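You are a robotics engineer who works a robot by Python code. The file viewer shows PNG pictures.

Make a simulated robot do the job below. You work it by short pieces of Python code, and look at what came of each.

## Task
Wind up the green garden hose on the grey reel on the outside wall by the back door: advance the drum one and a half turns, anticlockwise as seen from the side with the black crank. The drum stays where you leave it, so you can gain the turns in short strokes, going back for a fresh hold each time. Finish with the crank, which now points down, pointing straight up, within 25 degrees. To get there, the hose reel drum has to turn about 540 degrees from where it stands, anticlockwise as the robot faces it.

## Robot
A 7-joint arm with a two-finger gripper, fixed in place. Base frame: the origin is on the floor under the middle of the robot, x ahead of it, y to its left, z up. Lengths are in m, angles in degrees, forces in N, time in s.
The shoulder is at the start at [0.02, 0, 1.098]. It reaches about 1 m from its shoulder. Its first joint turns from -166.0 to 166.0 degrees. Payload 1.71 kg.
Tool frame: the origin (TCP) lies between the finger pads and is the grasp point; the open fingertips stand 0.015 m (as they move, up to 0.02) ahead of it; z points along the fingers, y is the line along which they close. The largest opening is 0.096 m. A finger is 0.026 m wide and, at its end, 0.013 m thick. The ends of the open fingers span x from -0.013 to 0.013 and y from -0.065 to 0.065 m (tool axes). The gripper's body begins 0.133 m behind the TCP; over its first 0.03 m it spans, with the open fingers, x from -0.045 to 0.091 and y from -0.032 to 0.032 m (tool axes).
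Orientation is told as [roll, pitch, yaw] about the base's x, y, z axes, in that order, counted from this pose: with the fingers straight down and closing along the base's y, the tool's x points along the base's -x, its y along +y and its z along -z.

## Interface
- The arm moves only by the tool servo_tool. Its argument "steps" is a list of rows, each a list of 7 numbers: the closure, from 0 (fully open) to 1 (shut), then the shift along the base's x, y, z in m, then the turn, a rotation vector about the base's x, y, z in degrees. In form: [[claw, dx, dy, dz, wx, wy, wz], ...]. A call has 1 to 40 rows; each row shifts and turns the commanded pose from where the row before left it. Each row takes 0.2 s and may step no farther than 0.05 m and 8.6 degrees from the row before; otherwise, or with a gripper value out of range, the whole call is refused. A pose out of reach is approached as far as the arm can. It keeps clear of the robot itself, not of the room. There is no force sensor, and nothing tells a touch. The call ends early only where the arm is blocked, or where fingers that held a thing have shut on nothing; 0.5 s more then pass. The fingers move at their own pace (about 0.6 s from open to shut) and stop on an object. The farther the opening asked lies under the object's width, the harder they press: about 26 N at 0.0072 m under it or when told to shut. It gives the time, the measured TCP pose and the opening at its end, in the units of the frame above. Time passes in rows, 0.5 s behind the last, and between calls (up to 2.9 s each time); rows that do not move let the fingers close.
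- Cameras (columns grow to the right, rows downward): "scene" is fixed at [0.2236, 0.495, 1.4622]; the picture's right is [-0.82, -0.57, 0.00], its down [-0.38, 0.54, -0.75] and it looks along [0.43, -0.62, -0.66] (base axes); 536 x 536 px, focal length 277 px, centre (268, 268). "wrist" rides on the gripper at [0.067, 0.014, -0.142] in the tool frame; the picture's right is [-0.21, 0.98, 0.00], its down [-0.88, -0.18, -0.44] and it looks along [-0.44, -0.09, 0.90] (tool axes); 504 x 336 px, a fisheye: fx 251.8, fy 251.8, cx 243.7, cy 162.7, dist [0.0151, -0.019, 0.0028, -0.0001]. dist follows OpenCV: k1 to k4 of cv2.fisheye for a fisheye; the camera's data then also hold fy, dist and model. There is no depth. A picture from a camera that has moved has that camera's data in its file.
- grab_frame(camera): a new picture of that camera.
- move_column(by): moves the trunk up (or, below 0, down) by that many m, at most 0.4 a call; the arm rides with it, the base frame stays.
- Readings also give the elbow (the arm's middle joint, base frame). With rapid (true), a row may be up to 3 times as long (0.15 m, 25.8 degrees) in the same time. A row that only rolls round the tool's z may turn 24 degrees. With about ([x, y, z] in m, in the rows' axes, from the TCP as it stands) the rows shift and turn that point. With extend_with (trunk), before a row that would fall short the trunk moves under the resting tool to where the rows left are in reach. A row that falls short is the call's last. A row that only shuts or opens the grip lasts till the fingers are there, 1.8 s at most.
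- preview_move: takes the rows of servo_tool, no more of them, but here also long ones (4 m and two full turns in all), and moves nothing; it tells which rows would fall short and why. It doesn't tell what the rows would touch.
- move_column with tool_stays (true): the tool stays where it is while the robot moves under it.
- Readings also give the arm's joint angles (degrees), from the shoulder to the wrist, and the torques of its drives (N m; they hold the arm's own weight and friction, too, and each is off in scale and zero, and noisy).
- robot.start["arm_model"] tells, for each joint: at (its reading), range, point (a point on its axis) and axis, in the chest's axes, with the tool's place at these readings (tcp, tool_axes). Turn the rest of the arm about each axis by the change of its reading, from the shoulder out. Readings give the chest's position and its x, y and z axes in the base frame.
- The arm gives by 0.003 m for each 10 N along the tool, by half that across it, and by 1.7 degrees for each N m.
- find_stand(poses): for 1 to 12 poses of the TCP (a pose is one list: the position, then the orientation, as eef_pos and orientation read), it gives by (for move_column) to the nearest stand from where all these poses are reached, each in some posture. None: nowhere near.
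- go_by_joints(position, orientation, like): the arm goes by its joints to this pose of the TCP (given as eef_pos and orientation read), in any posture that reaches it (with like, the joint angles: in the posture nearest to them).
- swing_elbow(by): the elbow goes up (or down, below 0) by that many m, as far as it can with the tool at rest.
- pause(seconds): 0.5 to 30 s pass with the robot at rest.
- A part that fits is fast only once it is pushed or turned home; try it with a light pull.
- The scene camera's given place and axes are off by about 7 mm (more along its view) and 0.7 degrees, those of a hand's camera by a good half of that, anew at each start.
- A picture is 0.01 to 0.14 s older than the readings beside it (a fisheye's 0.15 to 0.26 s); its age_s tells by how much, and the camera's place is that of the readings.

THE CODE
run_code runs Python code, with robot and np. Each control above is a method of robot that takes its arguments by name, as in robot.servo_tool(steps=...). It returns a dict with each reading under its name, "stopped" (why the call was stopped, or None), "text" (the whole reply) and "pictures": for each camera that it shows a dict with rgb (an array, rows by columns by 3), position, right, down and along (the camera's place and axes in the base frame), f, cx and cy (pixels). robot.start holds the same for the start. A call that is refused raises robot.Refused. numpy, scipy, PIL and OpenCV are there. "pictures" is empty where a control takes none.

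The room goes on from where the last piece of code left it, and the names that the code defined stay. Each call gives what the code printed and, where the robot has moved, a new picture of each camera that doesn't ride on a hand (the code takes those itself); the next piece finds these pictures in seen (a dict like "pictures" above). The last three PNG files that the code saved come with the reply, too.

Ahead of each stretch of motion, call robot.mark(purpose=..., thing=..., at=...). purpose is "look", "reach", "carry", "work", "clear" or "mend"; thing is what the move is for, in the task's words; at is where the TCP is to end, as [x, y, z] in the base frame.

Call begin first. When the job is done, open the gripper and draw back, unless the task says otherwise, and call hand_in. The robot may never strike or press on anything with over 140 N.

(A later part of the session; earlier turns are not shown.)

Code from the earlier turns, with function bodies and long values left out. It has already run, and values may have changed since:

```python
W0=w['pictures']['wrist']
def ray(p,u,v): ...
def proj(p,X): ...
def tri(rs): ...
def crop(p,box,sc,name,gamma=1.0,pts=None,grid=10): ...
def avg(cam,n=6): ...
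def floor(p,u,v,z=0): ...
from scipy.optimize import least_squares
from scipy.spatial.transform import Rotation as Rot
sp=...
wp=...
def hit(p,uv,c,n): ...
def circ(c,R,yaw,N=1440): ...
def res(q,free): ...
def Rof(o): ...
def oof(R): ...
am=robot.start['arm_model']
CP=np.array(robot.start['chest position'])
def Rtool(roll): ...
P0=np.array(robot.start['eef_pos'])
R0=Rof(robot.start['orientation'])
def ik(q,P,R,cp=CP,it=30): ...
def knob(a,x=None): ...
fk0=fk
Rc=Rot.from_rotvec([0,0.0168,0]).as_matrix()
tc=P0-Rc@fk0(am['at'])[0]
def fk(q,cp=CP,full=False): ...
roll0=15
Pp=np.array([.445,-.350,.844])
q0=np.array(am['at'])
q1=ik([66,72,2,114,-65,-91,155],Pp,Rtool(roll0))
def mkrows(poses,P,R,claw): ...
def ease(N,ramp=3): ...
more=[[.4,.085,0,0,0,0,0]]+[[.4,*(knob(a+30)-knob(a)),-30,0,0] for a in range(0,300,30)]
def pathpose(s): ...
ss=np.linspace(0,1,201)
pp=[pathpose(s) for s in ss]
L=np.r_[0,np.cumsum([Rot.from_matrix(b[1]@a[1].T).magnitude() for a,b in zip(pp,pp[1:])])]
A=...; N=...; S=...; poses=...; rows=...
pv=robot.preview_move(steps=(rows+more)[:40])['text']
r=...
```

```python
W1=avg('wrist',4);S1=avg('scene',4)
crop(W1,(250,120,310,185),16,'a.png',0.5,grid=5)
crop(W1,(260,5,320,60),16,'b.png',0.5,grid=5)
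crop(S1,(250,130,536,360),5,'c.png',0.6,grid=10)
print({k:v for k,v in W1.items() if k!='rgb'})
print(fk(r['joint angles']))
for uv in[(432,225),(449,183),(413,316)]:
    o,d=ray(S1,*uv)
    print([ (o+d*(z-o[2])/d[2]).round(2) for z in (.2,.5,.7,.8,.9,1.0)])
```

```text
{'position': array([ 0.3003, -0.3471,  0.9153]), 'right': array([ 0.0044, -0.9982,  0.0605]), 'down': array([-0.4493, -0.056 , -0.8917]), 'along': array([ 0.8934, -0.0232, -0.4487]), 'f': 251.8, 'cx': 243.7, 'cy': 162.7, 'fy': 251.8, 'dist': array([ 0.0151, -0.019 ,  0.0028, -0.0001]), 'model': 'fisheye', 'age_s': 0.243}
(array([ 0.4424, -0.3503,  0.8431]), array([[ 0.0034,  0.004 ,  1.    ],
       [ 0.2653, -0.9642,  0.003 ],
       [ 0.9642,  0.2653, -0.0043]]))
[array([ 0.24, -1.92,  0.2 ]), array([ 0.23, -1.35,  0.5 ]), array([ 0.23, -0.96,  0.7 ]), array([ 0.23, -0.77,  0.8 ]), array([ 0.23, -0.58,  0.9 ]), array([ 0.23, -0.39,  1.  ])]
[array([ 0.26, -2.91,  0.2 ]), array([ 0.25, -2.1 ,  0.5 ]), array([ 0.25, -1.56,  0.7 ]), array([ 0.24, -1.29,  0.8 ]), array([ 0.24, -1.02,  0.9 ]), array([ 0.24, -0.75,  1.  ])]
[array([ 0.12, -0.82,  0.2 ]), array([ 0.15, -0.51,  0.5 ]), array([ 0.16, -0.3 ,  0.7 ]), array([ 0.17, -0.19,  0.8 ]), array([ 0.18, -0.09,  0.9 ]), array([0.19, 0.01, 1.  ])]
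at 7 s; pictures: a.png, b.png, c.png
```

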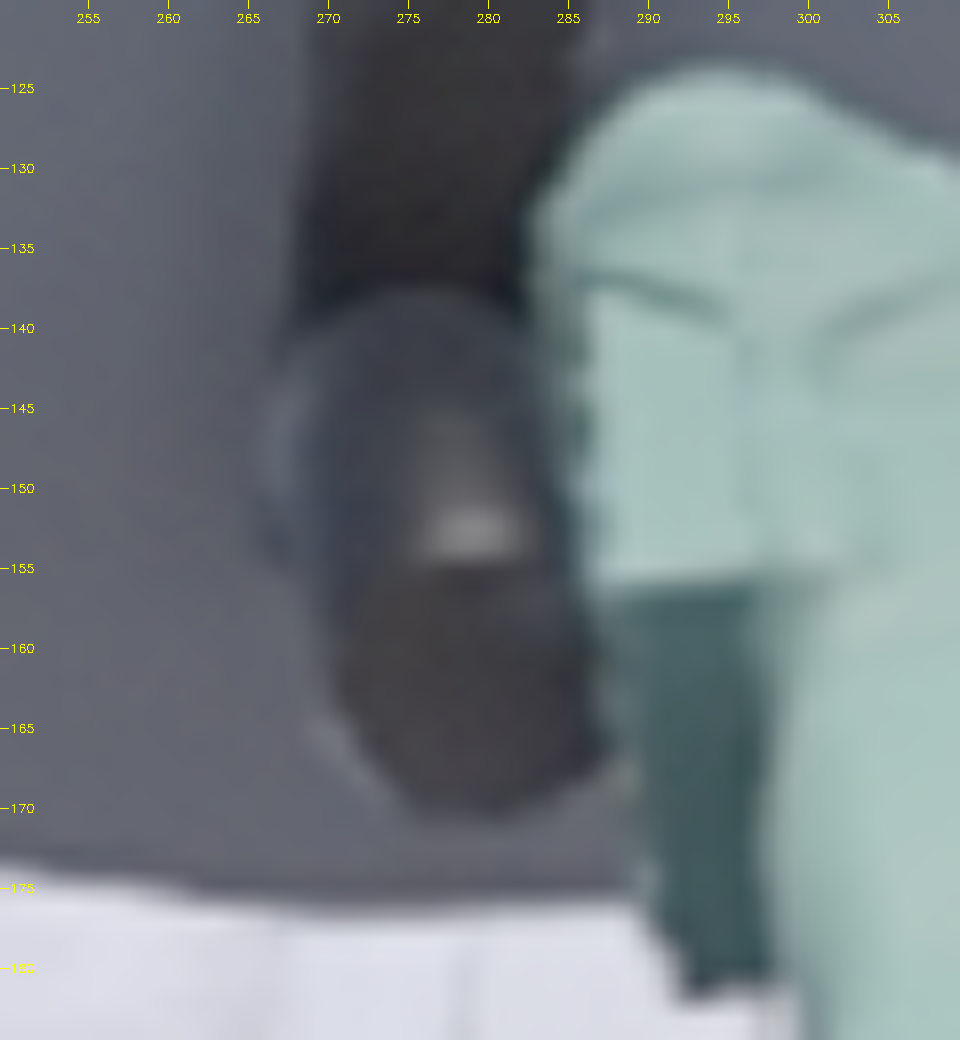

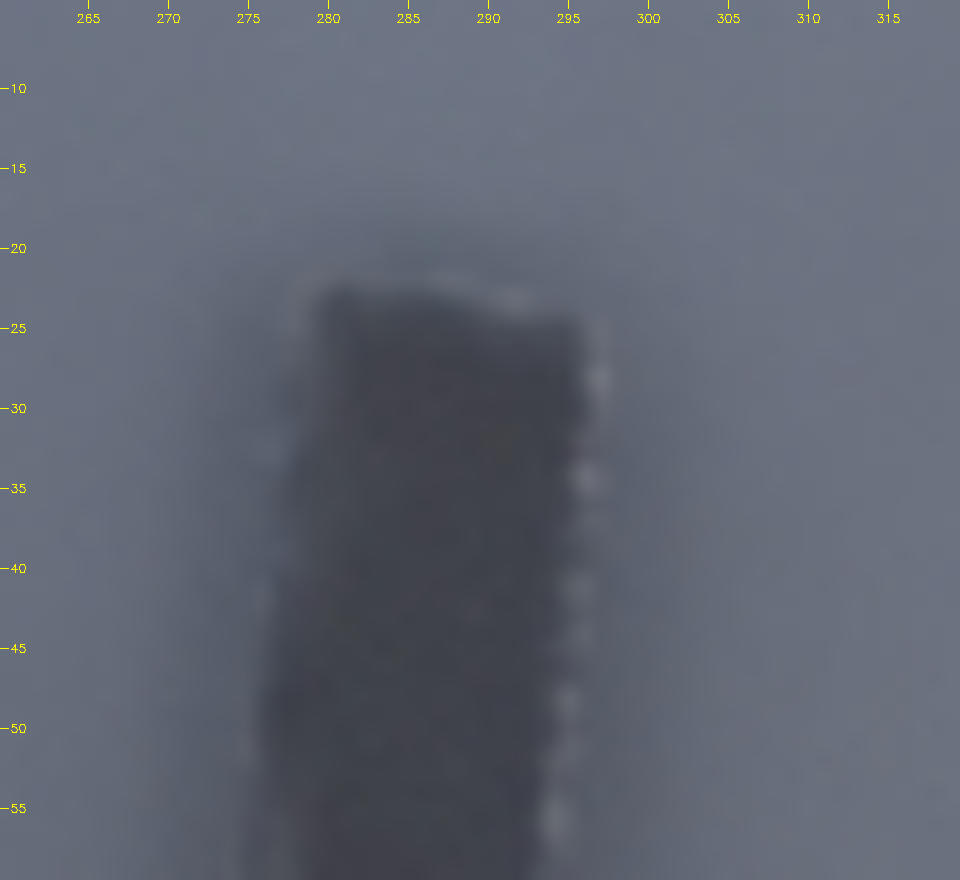

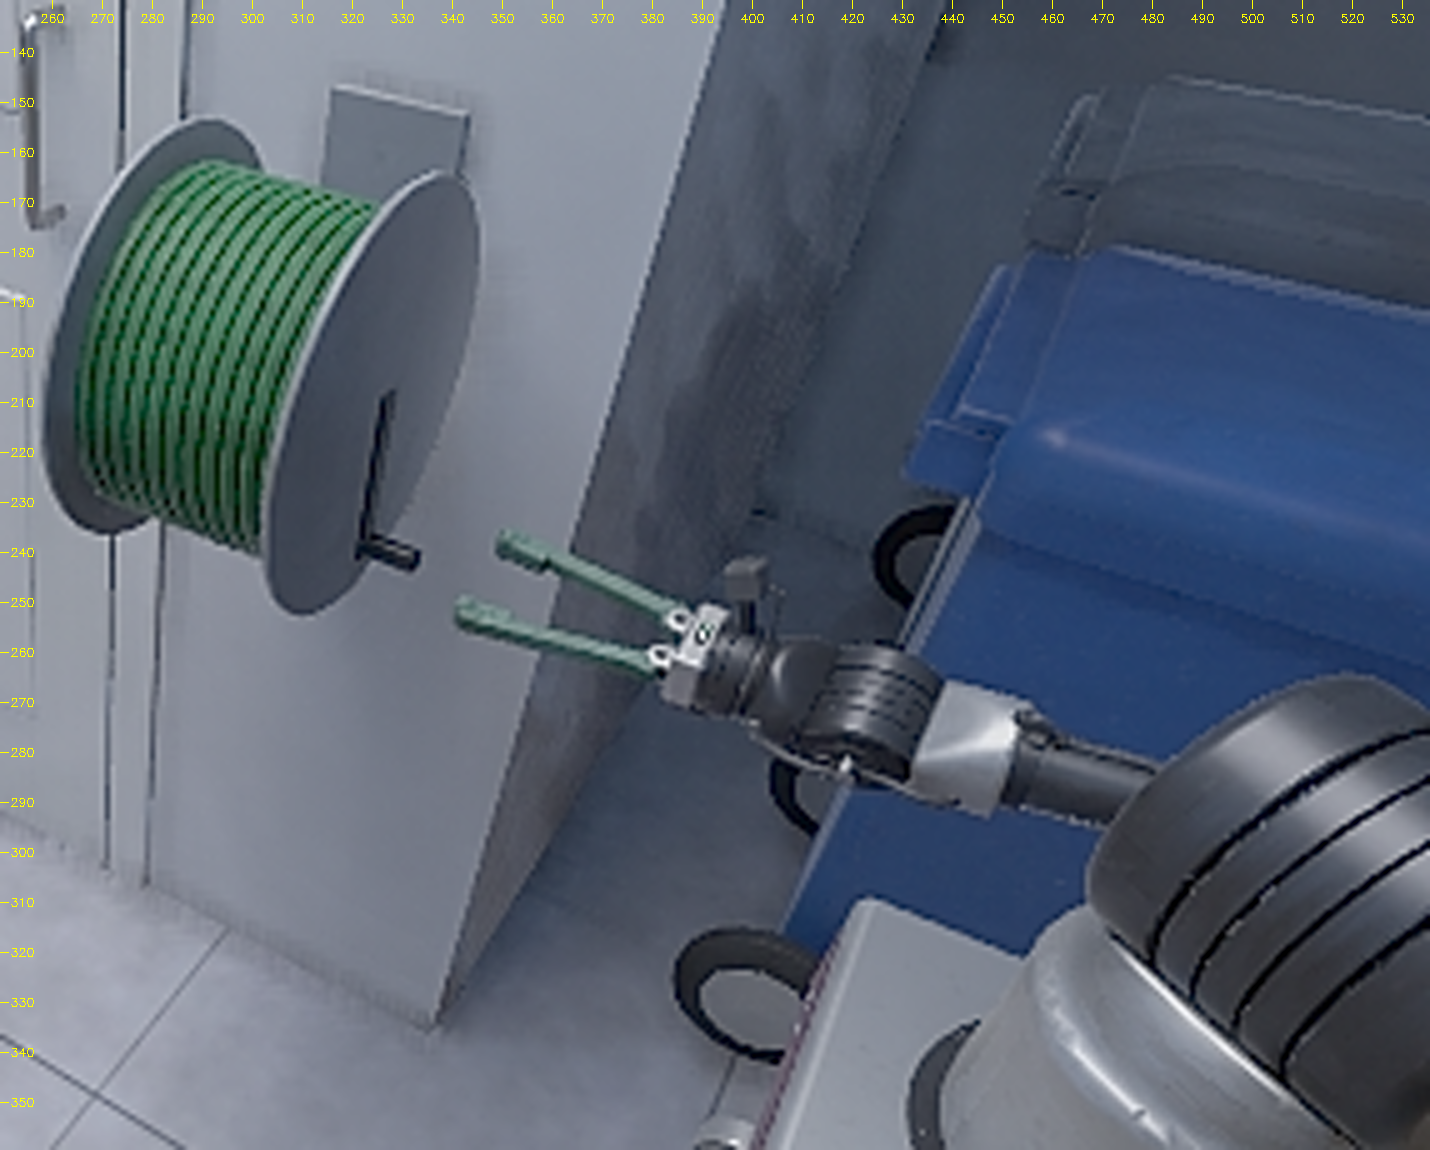

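```python
from scipy.ndimage import map_coordinates, gaussian_filter
def refine(p,U,w=4):
    im=gaussian_filter(p['rgb'].astype(float),(0.7,0.7,0));out=[]
    for (u,v),(nu,nv) in U:
        t=np.arange(-w,w+.01,.1)
        pr=np.array([map_coordinates(im[...,c],[v+t*nv,u+t*nu],order=3,mode='nearest') for c in range(3)])
        g=np.linalg.norm(np.gradient(pr,axis=1),axis=0);k=g.argmax();out.append((u+t[k]*nu,v+t[k]*nv))
    return np.array(out)
g=np.array([(404,20),(397,100),(401,180),(418,255),(450,325),(490,380),(540,425),(650,487),(720,514),(790,528),(850,528),(990,503),(1060,470),(1130,418),(1180,360),(1215,295),(1240,220),(1252,140),(1249,75)])/3-.33
c0=np.array([274,36.]);wp1=refine(W1,[(a,(a-c0)/np.linalg.norm(a-c0)) for a in g],2.5)
print((wp1-g).round(1).T)
P1=np.array(r['eef_pos']);R1=Rof(r['orientation'])
def adj(p,dt,dr,Rt=np.eye(3)):
    q=dict(p);Q=Rot.from_rotvec(Rt@dr).as_matrix();q['position']=p['position']+Rt@dt
    for k in('right','down','along'):q[k]=Q@p[k]
    return q
def model(x):
    return adj(S1,x[10:13],x[13:16]),adj(W0,x[16:19],x[19:22],R0),adj(W1,x[16:19],x[19:22],R1)
def edge(p,P,c,R,yaw):
    n=np.array([np.cos(yaw),np.sin(yaw),0]);U=proj(p,circ(c,R,yaw,720));o=[]
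    for a in P:
        k=np.argmin(((U[:-1]-a)**2).sum(1));t=U[k+1]-U[k-1 if k else -2];t/=np.linalg.norm(t);d=a-U[k];o.append(t[0]*d[1]-t[1]*d[0])
    return np.array(o)
def res(x):
    c=x[:3];R=x[3];yaw=x[4];rc,a0,xb,xt,ex=x[5:10]
    s,w0,w1=model(x);n=np.array([np.cos(yaw),np.sin(yaw),0]);e=np.array([-np.sin(yaw),np.cos(yaw),0])
    u=-np.sin(a0)*e-np.cos(a0)*np.array([0,0,1.])
    tip=c+rc*u-xt*n;base=c+rc*u-xb*n;top=c-ex*u-xb*n
    o=[edge(s,sp,c,R,yaw)/.7,edge(w0,wp,c,R,yaw)/.7,edge(w1,wp1,c,R,yaw)/.5]
    o+=[(proj(s,[tip,base,top])-[(332.6,241.6),(323.3,238.2),(327.7,208)]).ravel()/.8]
    o+=[(proj(w0,[tip,base,top])-[(44.7,149.8),(52.5,168),(13.5,205.7)]).ravel()/.8]
    o+=[(proj(w1,[tip,base,top])-[(279.2,162.6),(275.3,145),(287.6,23.2)]).ravel()/.7]
    o+=[(proj(s,[P0+R0@[0,.056,.013],P0+R0@[0,-.056,.013],P1+R1@[0,.036,.017],P1+R1@[0,-.036,.017]])-[(264.9,263),(289.3,240.8),(349,237.5),(340.8,251.5)]).ravel()/1.]
    for sa,wa in [((538,697),(580,357)),((387,887),(948,286)),((288,540),(731,833))]:
        X=floor(s,sa[0]/2-.25,sa[1]/2-.25);o.append((proj(w0,X)[0]-(np.array(wa)/3-.33))/1.)
    o+=[x[10:13]/.007,x[13:16]/.01,x[16:19]/.003,x[19:22]/.006]
    return np.concatenate(o)
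x0=np.r_[.57,-.39,.93,.17,0,.12,0,.008,.045,.008,np.zeros(12)]
f=least_squares(res,x0,x_scale=.01);X=f.x;sd=np.sqrt(np.diag(np.linalg.inv(f.jac.T@f.jac)))
print(X[:10],'\n',sd[:10],'\n',X[10:],'\n',f.fun.round(1))
s_,w0_,w1_=model(X)
for cam in (W1,w1_):
  print('pad corners in tool frame')
  for uv,y in [((286.3,156),.029),((292,182),.029),((582/3,523/3),-.029),((607/3,594/3),-.029)]:
    print(R1.T@(hit(cam,uv,P1+R1[:,1]*y,R1[:,1])-P1))
print('wall',floor(s_,337.5,334),floor(s_,280,306),floor(s_,190,260))
print('corner',tri([ray(s_,380,165),ray(w1_,470,202)]))
print('plate corner',hit(w1_,(384,163),np.array([0,-.59,0]),np.array([0,1.,0])),hit(s_,(342.5,153),np.array([0,-.59,0]),np.array([0,1.,0])))
```

```text
[[ 0.2 -0.7  0.2  1.7  2.2  1.9  0.8 -0.6 -0.3 -0.   0.1 -0.  -0.4 -1.2  0.3 -0.2  0.3 -0.2 -0.5]
 [ 0.  -0.  -0.  -0.6 -1.3 -1.6 -0.9  1.4  1.1  0.6  0.8 -0.1 -0.6 -1.2  0.2 -0.1  0.1 -0.   0. ]]
[ 0.5721 -0.3884  0.9288  0.1677 -0.0107  0.1216  0.0063  0.0076  0.0515  0.0144] 
 [0.0018 0.0016 0.0016 0.0012 0.0044 0.0012 0.0065 0.001  0.0014 0.0008] 
 [-0.0007  0.0017 -0.0025 -0.0011  0.0099 -0.0004  0.0009 -0.001  -0.0016 -0.0052 -0.0016 -0.0018] 
 [-0.4  0.1  0.4  0.5 -0.1 -0.4 -0.6 -0.4  0.3  0.1 -0.1 -0.3  0.1  0.2 -0.  -0.1  0.8  0.1 -0.  -0.1  0.4 -0.3 -0.2  0.3 -0.4 -0.7  0.6  0.5 -1.3 -0.8 -0.5
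 -0.1  0.5  1.1 -0.3 -0.3 -0.3  0.3  0.1  0.2  0.2 -0.2 -0.5 -0.3  0.6  0.1  0.4  1.5 -2.4  0.5  0.1  0.2  0.4  0.3  0.5 -0.4  0.   0.4  0.5  0.1 -0.2  0.9
  0.7 -0.4 -0.9  0.5 -0.5 -0.4  0.3 -1.1 -0.3 -0.3 -0.1 -0.3  0.1  0.7  0.3  0.5 -0.4  0.4  0.6  0.7 -0.1 -0.7 -0.4 -0.1  0.2 -0.4 -0.1  1.  -0.   0.3 -0.3
 -0.5 -0.9 -0.3 -0.3]
pad corners in tool frame
[-0.0191  0.029   0.0365]
[-0.033   0.029   0.0194]
[ 0.0065 -0.029  -0.0166]
[-0.0104 -0.029  -0.0165]
pad corners in tool frame
[-0.0178  0.029   0.0335]
[-0.032   0.029   0.0171]
[ 0.0075 -0.029  -0.0187]
[-0.0094 -0.029  -0.0185]
wall [ 0.4451 -0.6028  0.    ] [ 0.8651 -0.5855  0.    ] [ 1.7346 -0.5699  0.    ]
corner (array([ 0.4632, -0.62  ,  0.927 ]), [0.12124644328960237, 0.12124644328960246])
plate corner [ 0.6344 -0.59    0.7612] [ 0.6217 -0.59    1.0774]
at 7 s; pictures: none, as the robot has not moved
```

```python
hub=np.array([.536,-.3882,.9288]);rc=.1216
G=knob(0.3);print(G)
print(robot.grab_frame(camera='scene')['text'])
def stroke(a0,a1,off,N=None,ramp=3):
    if N is None:
        for N in range(2,41):
            if np.diff(np.r_[0,ease(N,ramp)]).max()*abs(a1-a0)<8.4:break
    return [(knob(a),Rtool(a+off)) for a in a0+(a1-a0)*ease(N,ramp)]
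for off in (0,15):
    ps=[(G,Rtool(off))]+stroke(0,270,off)
    print(off,len(ps),robot.preview_move(steps=mkrows(ps,Pp,Rtool(15),.4))['text'])
    ps=[(G,Rtool(off))]+[(knob(a),Rtool(a+off)) for a in range(15,541,15)]
    print(off,'540',robot.preview_move(steps=mkrows(ps,Pp,Rtool(15),.4))['text'])
    ps=[(G,Rtool(off))]+[(knob(a),Rtool(a+off)) for a in range(15,271,15)]+[(knob(270),Rtool(t)) for t in np.linspace(270+off,90-off,5)[1:]]+[(knob(a),Rtool(a-180-off)) for a in range(285,511-off,15)]
    print(off,len(ps),robot.preview_move(steps=mkrows(ps,Pp,Rtool(15),.4))['text'])
```

```text
[ 0.536  -0.3888  0.8072]
taken
0 36 every row is in reach
0 540 would fall short: row 32, 33, 34, 35, 36, 37 (row 32: joint 2, 7 at its end (1 is at the shoulder); short by 0.03 m and 17.0 degrees; another posture of the arm reaches the last pose; with extend_with the robot looks for a place from which the rows are in reach)
0 39 every row is in reach
15 36 every row is in reach
15 540 would fall short: row 30, 31, 32, 33, 34, 35, 36, 37 (row 30: joint 2, 7 at its end (1 is at the shoulder); short by 0.015 m and 9.0 degrees; another posture of the arm reaches the last pose; with extend_with the robot looks for a place from which the rows are in reach)
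15 38 every row is in reach
at 7 s; pictures: scene
```

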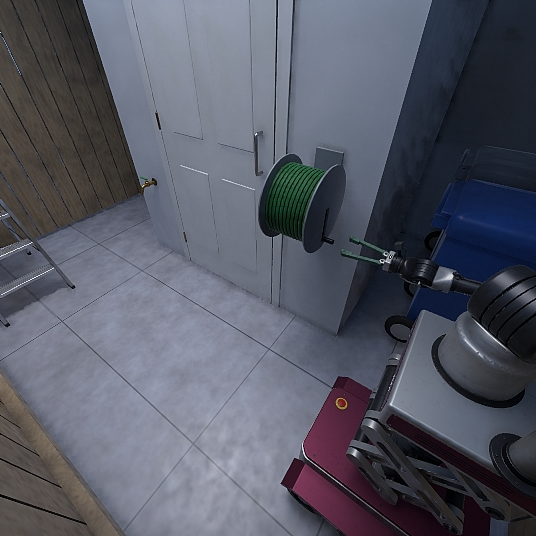

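```python
def approach(off,N=8):
    ps=[]
    for s in ease(N,2):
        t=min(1,s/.6);t=1-(1-t)**2
        ps.append((Pp+(G-Pp)*np.array([s,t,t]),Rtool(15+(off-15)*s)))
    return ps
for off in (-20,-45,-90,-135,-160):
    ps=approach(off,4)+[(knob(a),Rtool(a+off)) for a in range(15,541,15)]
    print(off,'540',robot.preview_move(steps=mkrows(ps,Pp,Rtool(15),.4))['text'])
ps=approach(0,2)+[(knob(a),Rtool(a)) for a in range(15,361,15)]+[(knob(360),Rtool(t)) for t in (300,240,180)]+[(knob(a),Rtool(a-180)) for a in list(range(375,511,15))+[524]]
print(len(ps),robot.preview_move(steps=mkrows(ps,Pp,Rtool(15),.4))['text'])
```

```text
-20 540 would fall short: row 37, 38, 39, 40 (row 37: joint 2, 7 at its end (1 is at the shoulder); short by 0.031 m and 17.0 degrees; another posture of the arm reaches the last pose; with extend_with the robot looks for a place from which the rows are in reach)
-45 540 would fall short: row 39, 40 (row 39: joint 2, 7 at its end (1 is at the shoulder); short by 0.026 m and 13.0 degrees; another posture of the arm reaches the last pose; with extend_with the robot looks for a place from which the rows are in reach)
-90 540 would fall short: row 39, 40 (row 39: joint 5, 7 at its end (1 is at the shoulder); short by 0.032 m and 16.0 degrees; another posture of the arm reaches the last pose; with extend_with the robot looks for a place from which the rows are in reach)
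-135 540 every row is in reach
-160 540 every row is in reach
40 every row is in reach
at 7 s; pictures: scene
```

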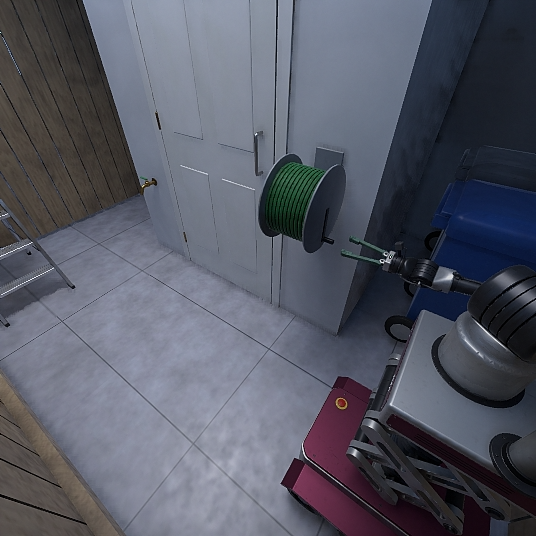

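```python
def flat(p,uv):
    o,d=ray(p,*uv);o=o*[1,1,0];d=d*[1,1,0];return o,d/np.linalg.norm(d)
e1=refine(W1,[((470,202),(1,0)),((441,256),(1,0)),((400,310),(1,0)),((490,140),(1,0))],6)
es=refine(S1,[((385,160),(1,0)),((372,212),(1,0)),((352,285),(1,0))],4)
e0=refine(W0,[((33,118),(0,1)),((66,101),(0,1)),((100,88),(0,1))],5)
print(e1,es,e0)
print(tri([flat(w1_,a) for a in e1]+[flat(s_,a) for a in es]+[flat(w0_,a) for a in e0]))
for off in(-160,-150,-140):
    box=np.array([[x,y,-.133] for x in(-.045,.091) for y in(-.032,.035)])
    print(off,min((knob(a)+box@Rtool(a+off).T)[:,1].min() for a in range(0,180,3)))
print('bin wheel',floor(s_,403,342),floor(w0_,77,40))
```

```text
[[464.  202. ]
 [446.2 256. ]
 [394.  310. ]
 [486.6 140. ]] [[386.1 160. ]
 [371.4 212. ]
 [350.4 285. ]] [[ 33.  117.5]
 [ 66.  101.9]
 [100.   87.7]]
(array([ 0.4488, -0.5857,  0.    ]), [0.002255702201575366, 0.011748533326316687, 0.0021110703277215093, 0.004518379595078448, 0.0027593100503685297, 0.0014635636652060302, 0.0006095460896008154, 0.0003497830064337279, 0.00040039312326715275, 0.0012443210743390129])
-160 -0.6072827335079161
-150 -0.6066046126181818
-140 -0.6043314592021128
bin wheel [ 0.092  -0.7819  0.    ] [ 0.1525 -0.775   0.    ]
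at 7 s; pictures: none, as the robot has not moved
```

```python
off=-160
ps=approach(off,23);rows=mkrows(ps,Pp,Rtool(15),np.linspace(.4,.5,23));A=np.array(rows);print(np.linalg.norm(A[:,4:],axis=1).max())
rest=[(knob(a),Rtool(a+off)) for a in np.linspace(0,540,18)[1:]]
pv=robot.preview_move(steps=mkrows(ps+rest,Pp,Rtool(15),.4))['text'];print(pv)
if pv.startswith('every'):
    robot.mark(purpose='reach',thing='black crank of the hose reel',at=G.tolist())
    r=robot.servo_tool(steps=rows);print(r['text'])
    W2=avg('wrist',3);S2=avg('scene',3)
    P2=np.array(r['eef_pos']);R2=Rof(r['orientation'])
    w2=adj(W2,X[16:19],X[19:22],R2)
    crop(W2,(140,70,360,260),5,'w2.png',0.6,pts=proj(w2,[knob(.3,.5206),knob(.3,.5645),P2]))
    crop(S2,(290,190,400,300),9,'s2.png',0.6)
```

```text
8.177570093457991
every row is in reach
time_s: 11.8
eef_pos: [0.5334, -0.3897, 0.8075]
orientation: [-89.9, -69.6, 90.2]
width: 0.0488
joint angles: [100.0, 100.4, 54.7, 98.9, 84.7, 33.9, 148.6]
joint torques: [-0.83, -21.21, 10.74, 2.2, -0.06, 1.16, -0.2]
elbow: [-0.0188, -0.3912, 1.0044]
joints allow a turn about the tool's z of: [20.0, -340.0]
trunk travel left (down, up): [-0.177, 0.208]
chest position: [0.019, -0.0006, 1.0974]
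chest axes: [[0.9999, 0.0001, -0.0166], [-0.0001, 1.0, 0.0001], [0.0166, -0.0001, 0.9999]]
at 12 s; pictures: scene, w2.png, s2.png
```

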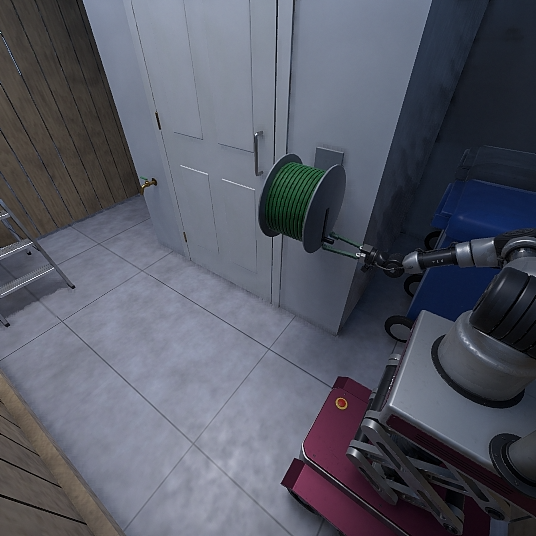

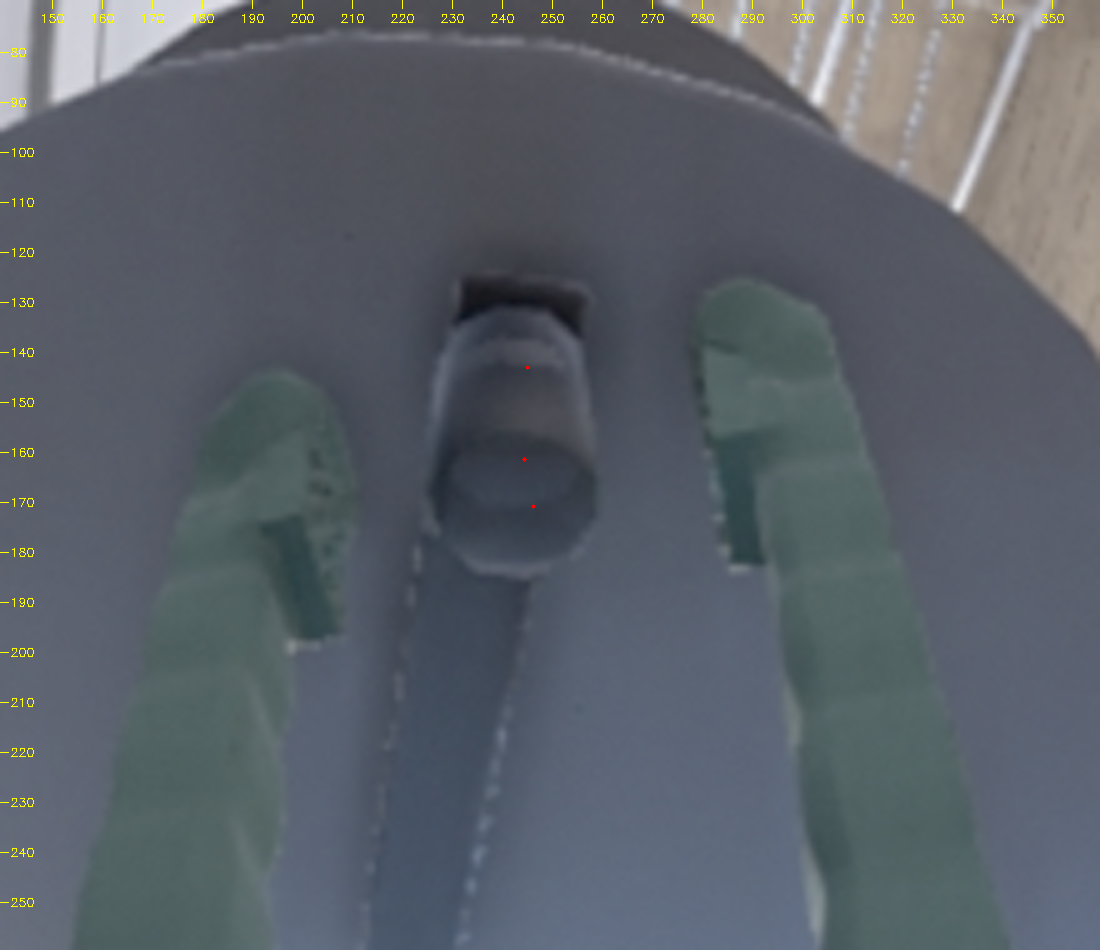

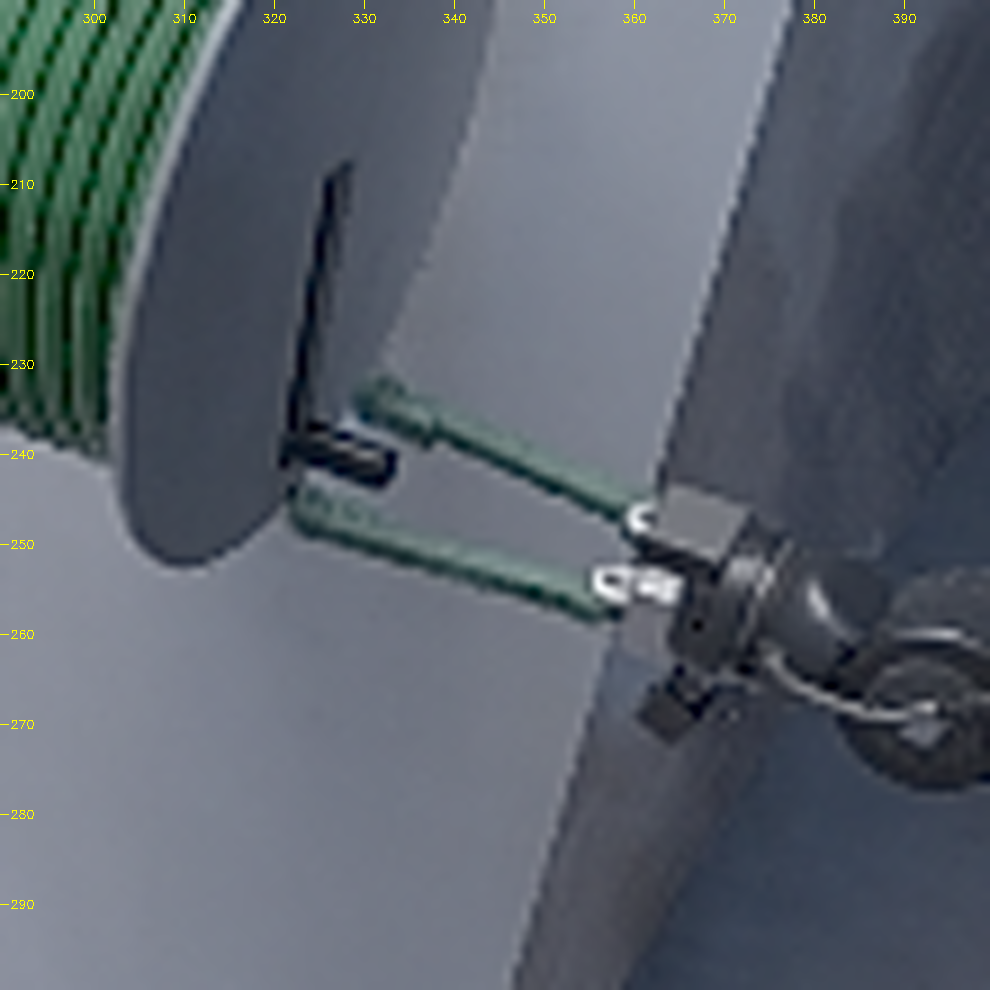

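```python
U=proj(w2,circ(X[:3],X[3],X[4],73));cand=[]
for k in range(1,72):
    t=U[k+1]-U[k-1];t/=np.linalg.norm(t)
    if 15<U[k][0]<490 and 10<U[k][1]<325 and not 160<U[k][0]<315: cand.append((U[k],(t[1],-t[0])))
wp2=refine(W2,cand,5)
crop(W2,(0,0,504,336),3,'w2.png',0.7,pts=wp2,grid=20)
def res2(x):
    c=x[:3];R=x[3];yaw=x[4];rc,a0,xb,xt,ex=x[5:10]
    n=np.array([np.cos(yaw),np.sin(yaw),0]);e=np.array([-np.sin(yaw),np.cos(yaw),0]);u=-np.sin(a0)*e-np.cos(a0)*np.array([0,0,1.])
    w=adj(W2,x[16:19],x[19:22],R2)
    return np.r_[res(x),edge(w,wp2,c,R,yaw)/.8,(proj(w,[c+rc*u-xt*n,c+rc*u-xb*n])-[(242.2,170.5),(242.3,142.5)]).ravel()/.8]
f=least_squares(res2,X,x_scale=.01,loss='soft_l1');X2=f.x
print(X2[:10],X2[10:],f.fun[-len(wp2)-4:].round(1))
```

```text
[ 0.5734 -0.3905  0.9295  0.1693 -0.0061  0.1224 -0.0031  0.0078  0.0523  0.0147] [-0.0037  0.0047 -0.0008 -0.0021  0.0077  0.0008  0.0023  0.0009 -0.0029 -0.004  -0.0048 -0.0032] [-0.3 -0.4 -0.5 -8.9  2.4  3.9  4.  -2.7  2.9  0.2  0.1  0.3  0.3  0.1 -6.1 -5.1  0.4  0.1  0.5  0.3  0.5  0.1  0.2  0.7 -3.5 -1.8 -0.1  1.1  0.1  0.  -0.8
 -0.4 -0.6  0.2  0.7  1.   0.3  0.8 -0.1  0.7 -2.1  0.6  0.5 -0.9 -0.  -0.4 -0.1 -0.4 -0.  -1.2  0. ]
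at 12 s; pictures: w2.png
```

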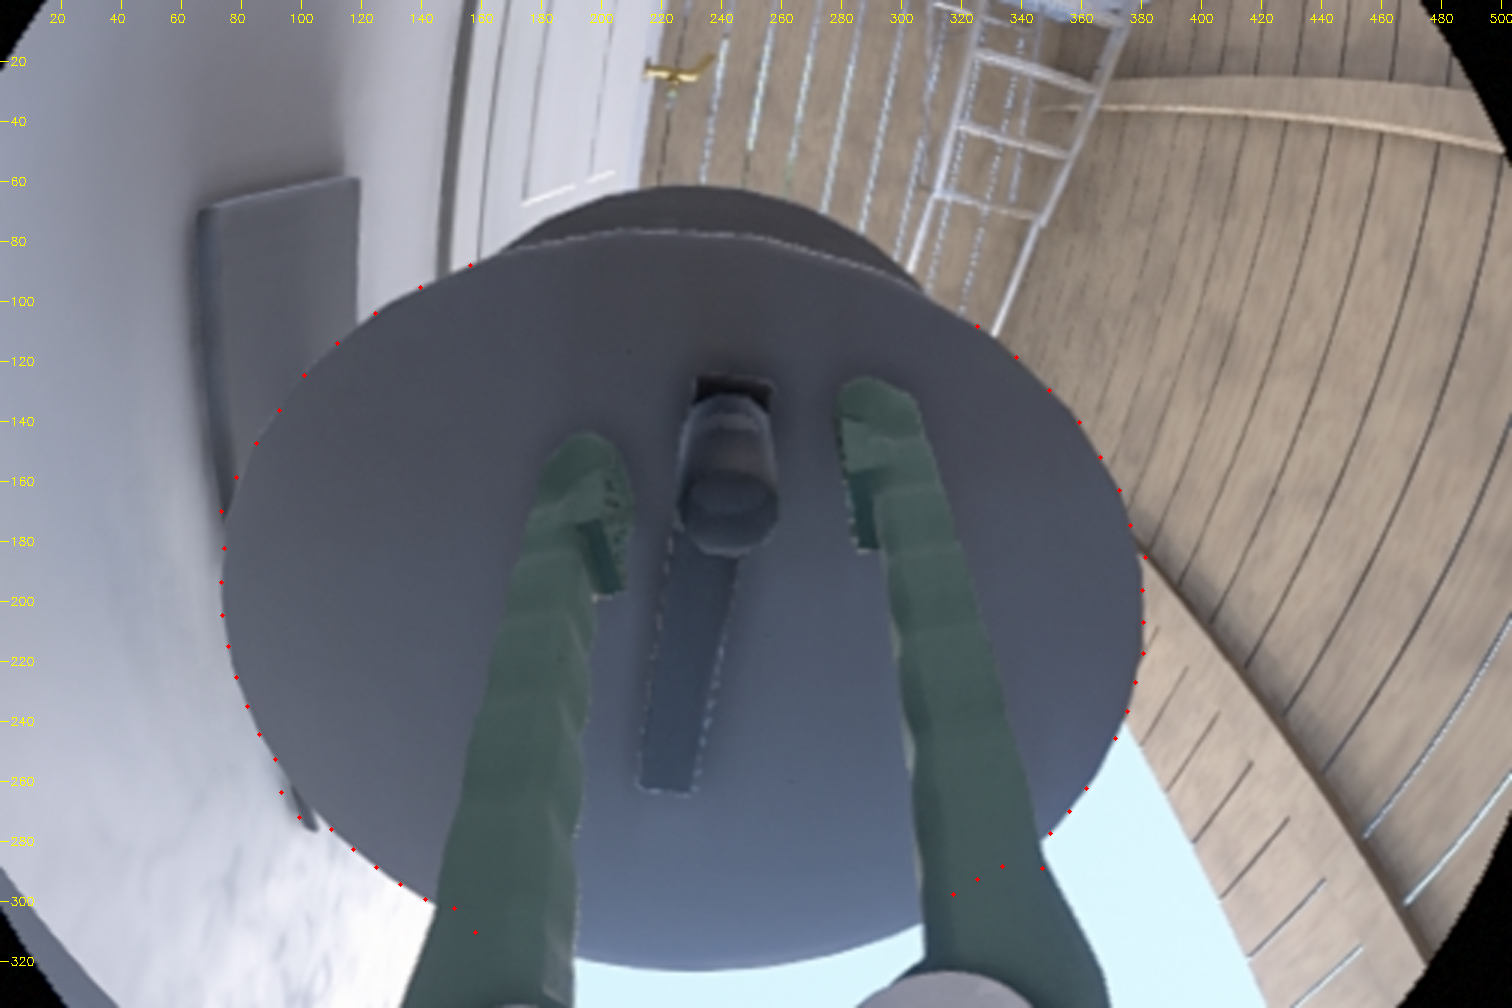

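```python
hub=np.array([.536,-.3902,.9295]);rc=.1222
def cur(r): return np.array(r['eef_pos']),Rof(r['orientation'])
def report(r,tag):
    P,R=cur(r);d=P-hub
    print('angle',np.degrees(np.arctan2(-d[1],-d[2]))%360,'radius',np.hypot(d[1],d[2]),'x',P[0],'z axis',R[:,2],'roll',np.degrees(np.arctan2(R[1,0],R[2,0])))
    W=avg('wrist',2);w=adj(W,X2[16:19],X2[19:22],R)
    crop(W,(0,0,504,336),3,tag+'.png',0.7,pts=np.r_[proj(w,circ(X2[:3],X2[3],X2[4],73)),[(242.2,170.5)]],grid=20);return W
robot.mark(purpose='reach',thing='black crank of the hose reel',at=knob(0).tolist())
r=robot.servo_tool(steps=mkrows([(knob(0),Rtool(off))],P2,R2,.7)+[[1,0,0,0,0,0,0]]);print(r['text'])
if .012<r['width']<.026:
    ps=stroke(0,60,off,ramp=2)
    pv=robot.preview_move(steps=mkrows(ps+[(knob(a),Rtool(a+off)) for a in np.linspace(60,540,31)[1:]],*cur(r),1))['text'];print(pv)
    if pv.startswith('every'):
        robot.mark(purpose='work',thing='hose reel drum, by its black crank',at=knob(60).tolist())
        r=robot.servo_tool(steps=mkrows(ps,*cur(r),1));print(r['text']);W3=report(r,'w3')
```

```text
time_s: 12.5
eef_pos: [0.5358, -0.3896, 0.8097]
orientation: [-90.2, -70.3, 89.8]
width: 0.0221
joint angles: [100.0, 100.9, 55.1, 99.0, 85.8, 33.6, 148.0]
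joint torques: [-1.43, -20.7, 11.3, 1.77, 0.08, 1.21, -0.18]
elbow: [-0.0176, -0.3895, 1.0027]
joints allow a turn about the tool's z of: [20.0, -340.0]
trunk travel left (down, up): [-0.177, 0.208]
chest position: [0.0189, -0.0005, 1.0974]
chest axes: [[0.9999, 0.0001, -0.0165], [-0.0001, 1.0, 0.0], [0.0165, 0.0, 0.9999]]
every row is in reach
time_s: 14.6
eef_pos: [0.5371, -0.4935, 0.8657]
orientation: [-89.6, -9.8, 90.5]
width: 0.0221
joint angles: [98.1, 93.3, 57.4, 85.1, 67.6, 35.3, 117.9]
joint torques: [-0.33, -24.06, 10.8, -2.15, 0.77, 0.63, -0.1]
elbow: [-0.0052, -0.4012, 1.0552]
joints allow a turn about the tool's z of: [60.0, -350.0]
trunk travel left (down, up): [-0.177, 0.208]
chest position: [0.0175, -0.0001, 1.0989]
chest axes: [[0.9999, 0.0, -0.0161], [0.0, 1.0, -0.0001], [0.0161, 0.0001, 0.9999]]
angle 58.299751199816335 radius 0.12141387894305987 x 0.5371 z axis [ 0.9999  0.0099 -0.0069] roll -99.80036593210602
at 15 s; pictures: scene, w3.png
```

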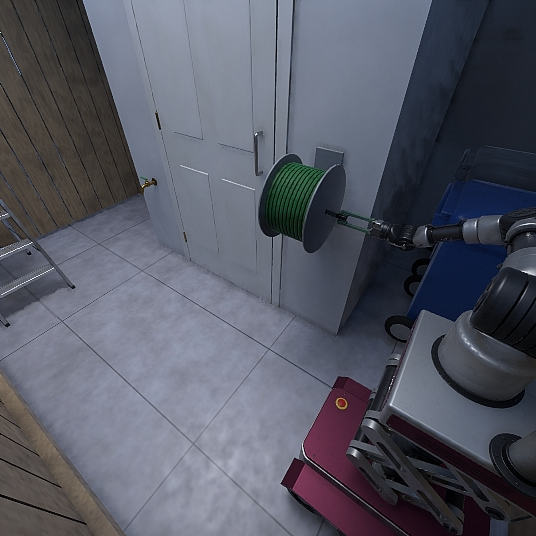

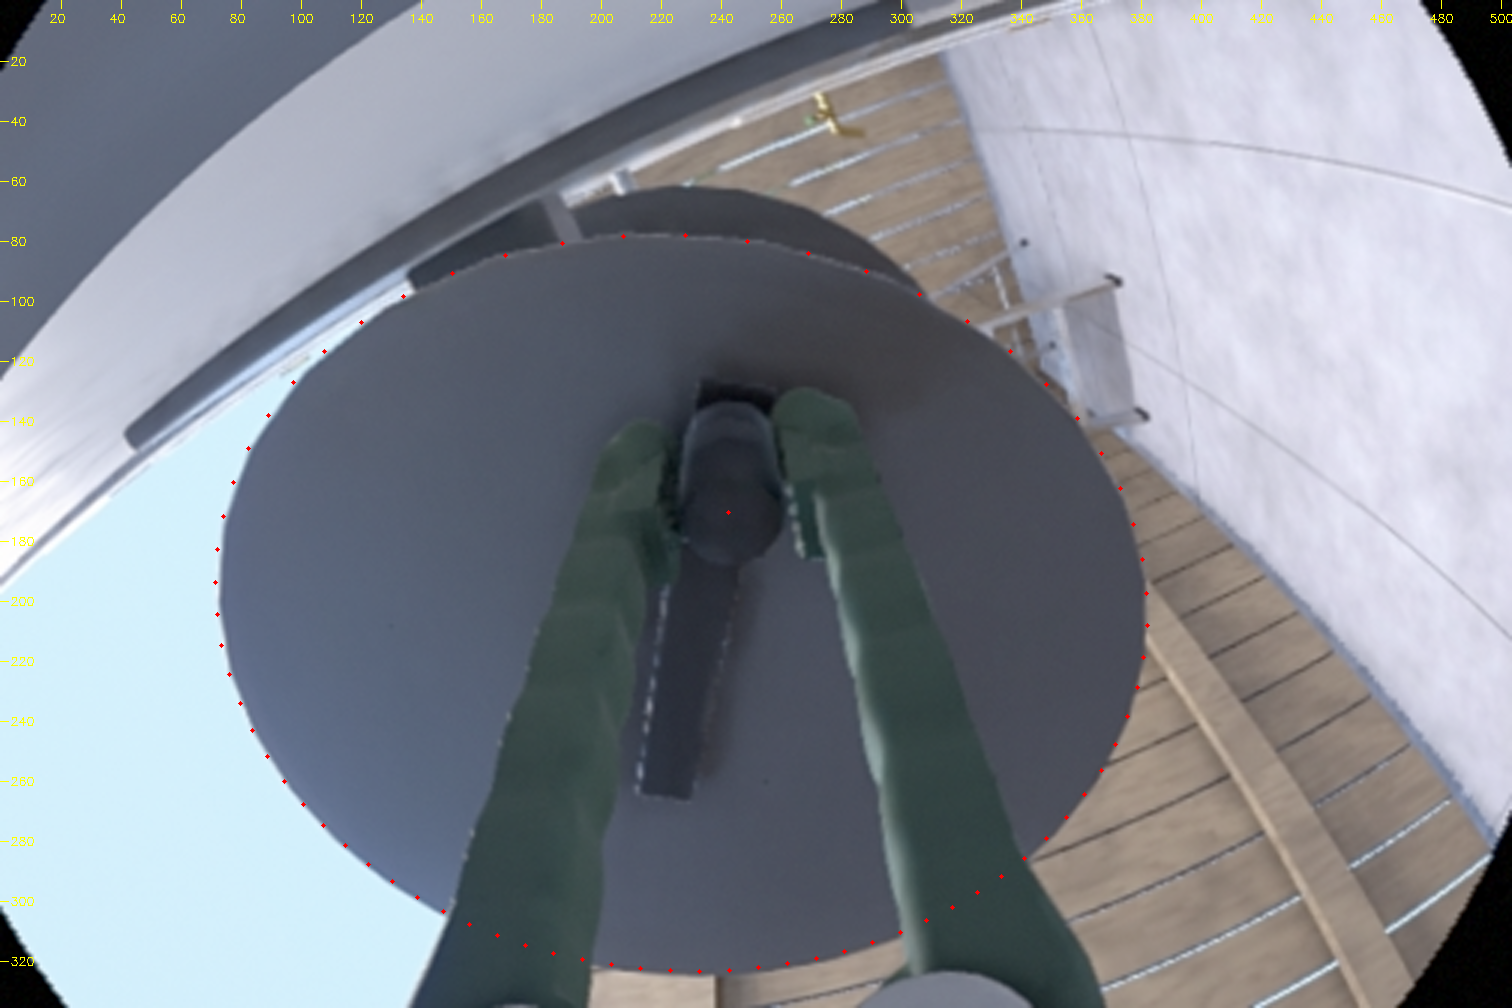

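```python
Pc=knob(60)+[.0014,.0002,-.0014]
ps=stroke(60,290,off,ramp=2)
rows=mkrows(ps,Pc,Rtool(60+off),1)
pv=robot.preview_move(steps=mkrows(ps+[(knob(a),Rtool(a+off)) for a in np.linspace(290,540,41-len(ps))[1:]],Pc,Rtool(60+off),1))['text'];print(len(ps),pv)
if pv.startswith('every'):
    robot.mark(purpose='work',thing='hose reel drum, by its black crank',at=knob(290).tolist())
    r=robot.servo_tool(steps=rows);print(r['text']);W4=report(r,'w4')
```

```text
29 every row is in reach
time_s: 20.8
eef_pos: [0.5346, -0.2734, 0.8885]
orientation: [90.6, -40.5, -89.8]
width: 0.0221
joint angles: [106.2, 106.9, 65.6, 123.2, -53.3, -25.2, -13.3]
joint torques: [1.48, -18.27, 10.43, 1.39, 0.31, -1.97, 0.0]
elbow: [-0.0513, -0.3779, 0.9668]
joints allow a turn about the tool's z of: [220.0, -240.0]
trunk travel left (down, up): [-0.177, 0.208]
chest position: [0.018, 0.0003, 1.0988]
chest axes: [[0.9999, 0.0, -0.0166], [0.0, 1.0, -0.0005], [0.0166, 0.0005, 0.9999]]
angle 289.34247085985106 radius 0.12378707525424457 x 0.5346 z axis [0.9999 0.0103 0.008 ] roll 130.50017238456746
at 21 s; pictures: scene, w4.png
```

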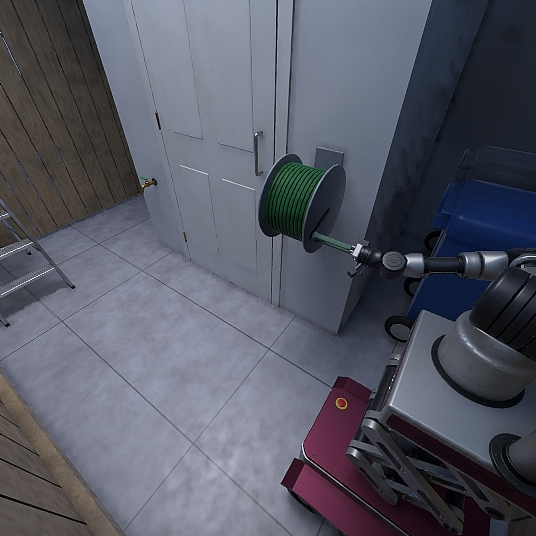

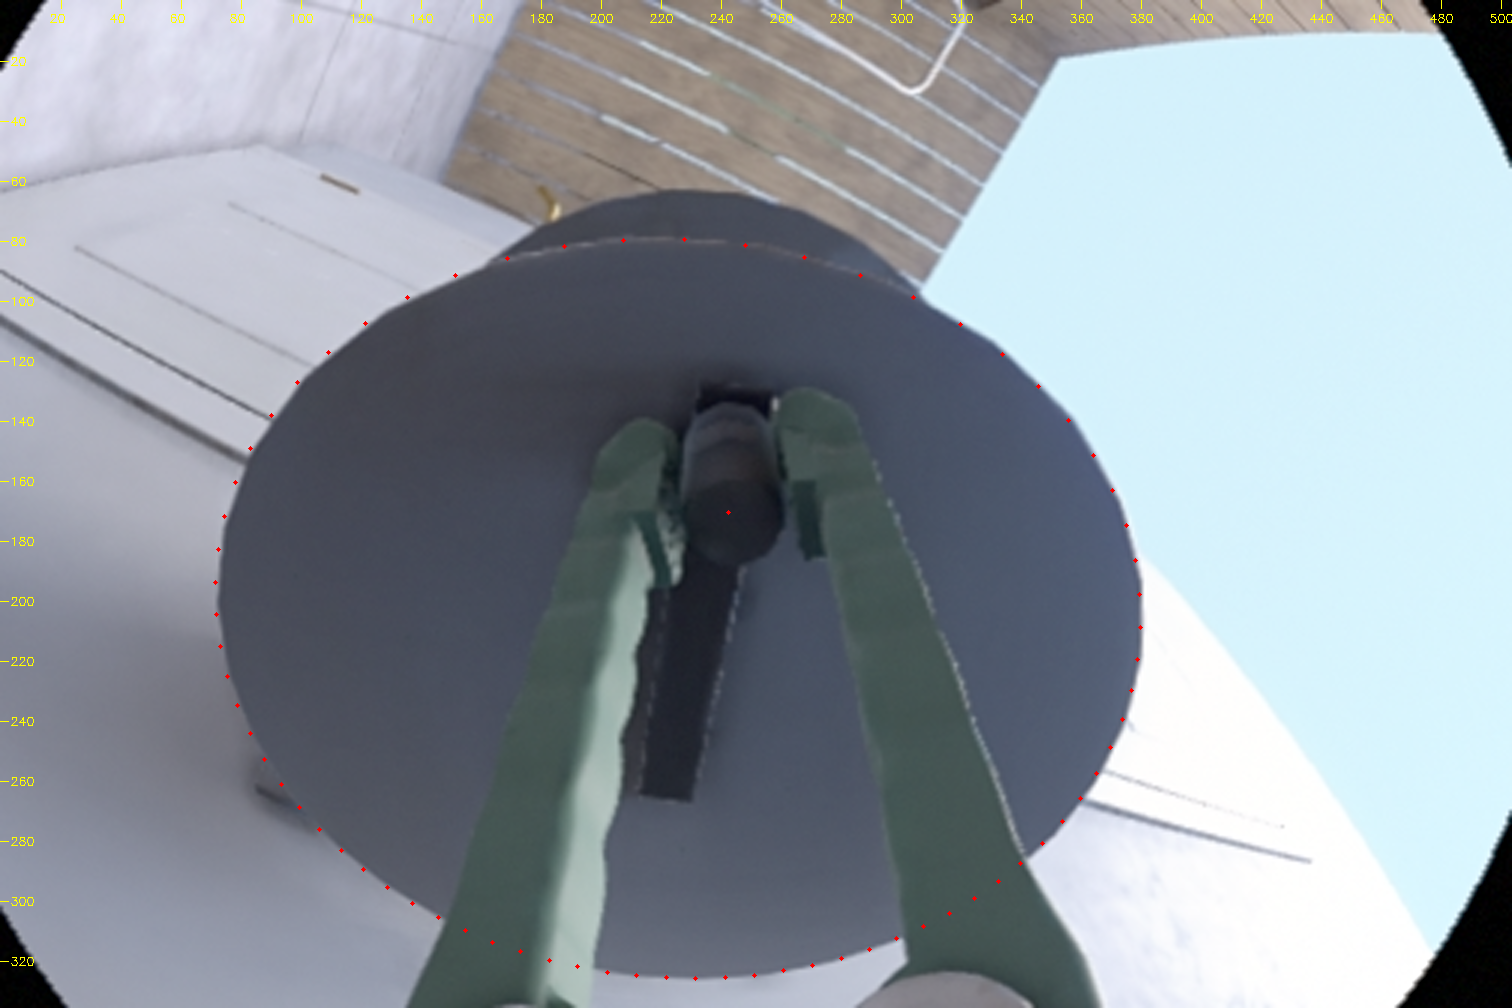

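```python
ps=stroke(290,541,off,ramp=2)
rows=mkrows(ps,knob(290),Rtool(290+off),1)
pv=robot.preview_move(steps=rows+[[.4,0,0,0,0,0,0],[0,-.04,0,0,0,0,0],[0,-.04,0,0,0,0,0],[0,-.04,0,0,0,0,0]])['text'];print(len(ps),pv)
if robot.preview_move(steps=rows)['text'].startswith('every'):
    robot.mark(purpose='work',thing='hose reel drum, by its black crank',at=knob(540).tolist())
    r=robot.servo_tool(steps=rows);print(r['text']);W5=report(r,'w5')
```

```text
32 every row is in reach
time_s: 27.5
eef_pos: [0.5351, -0.3896, 1.0545]
orientation: [90.6, 68.2, -90.3]
width: 0.0221
joint angles: [109.6, 102.6, 93.5, 116.9, -142.9, 10.3, -159.3]
joint torques: [-2.26, -17.49, 9.33, 3.1, 0.22, -0.55, 0.02]
elbow: [-0.0754, -0.3837, 1.0134]
joints allow a turn about the tool's z of: [360.0, -30.0]
trunk travel left (down, up): [-0.177, 0.208]
chest position: [0.0187, -0.0016, 1.0964]
chest axes: [[0.9999, 0.0, -0.0164], [0.0, 1.0, 0.0], [0.0164, 0.0, 0.9999]]
angle 180.27501762954037 radius 0.12500143999170568 x 0.5351 z axis [ 0.9999 -0.015   0.0039] roll 21.799729187145196
at 28 s; pictures: scene, w5.png
```

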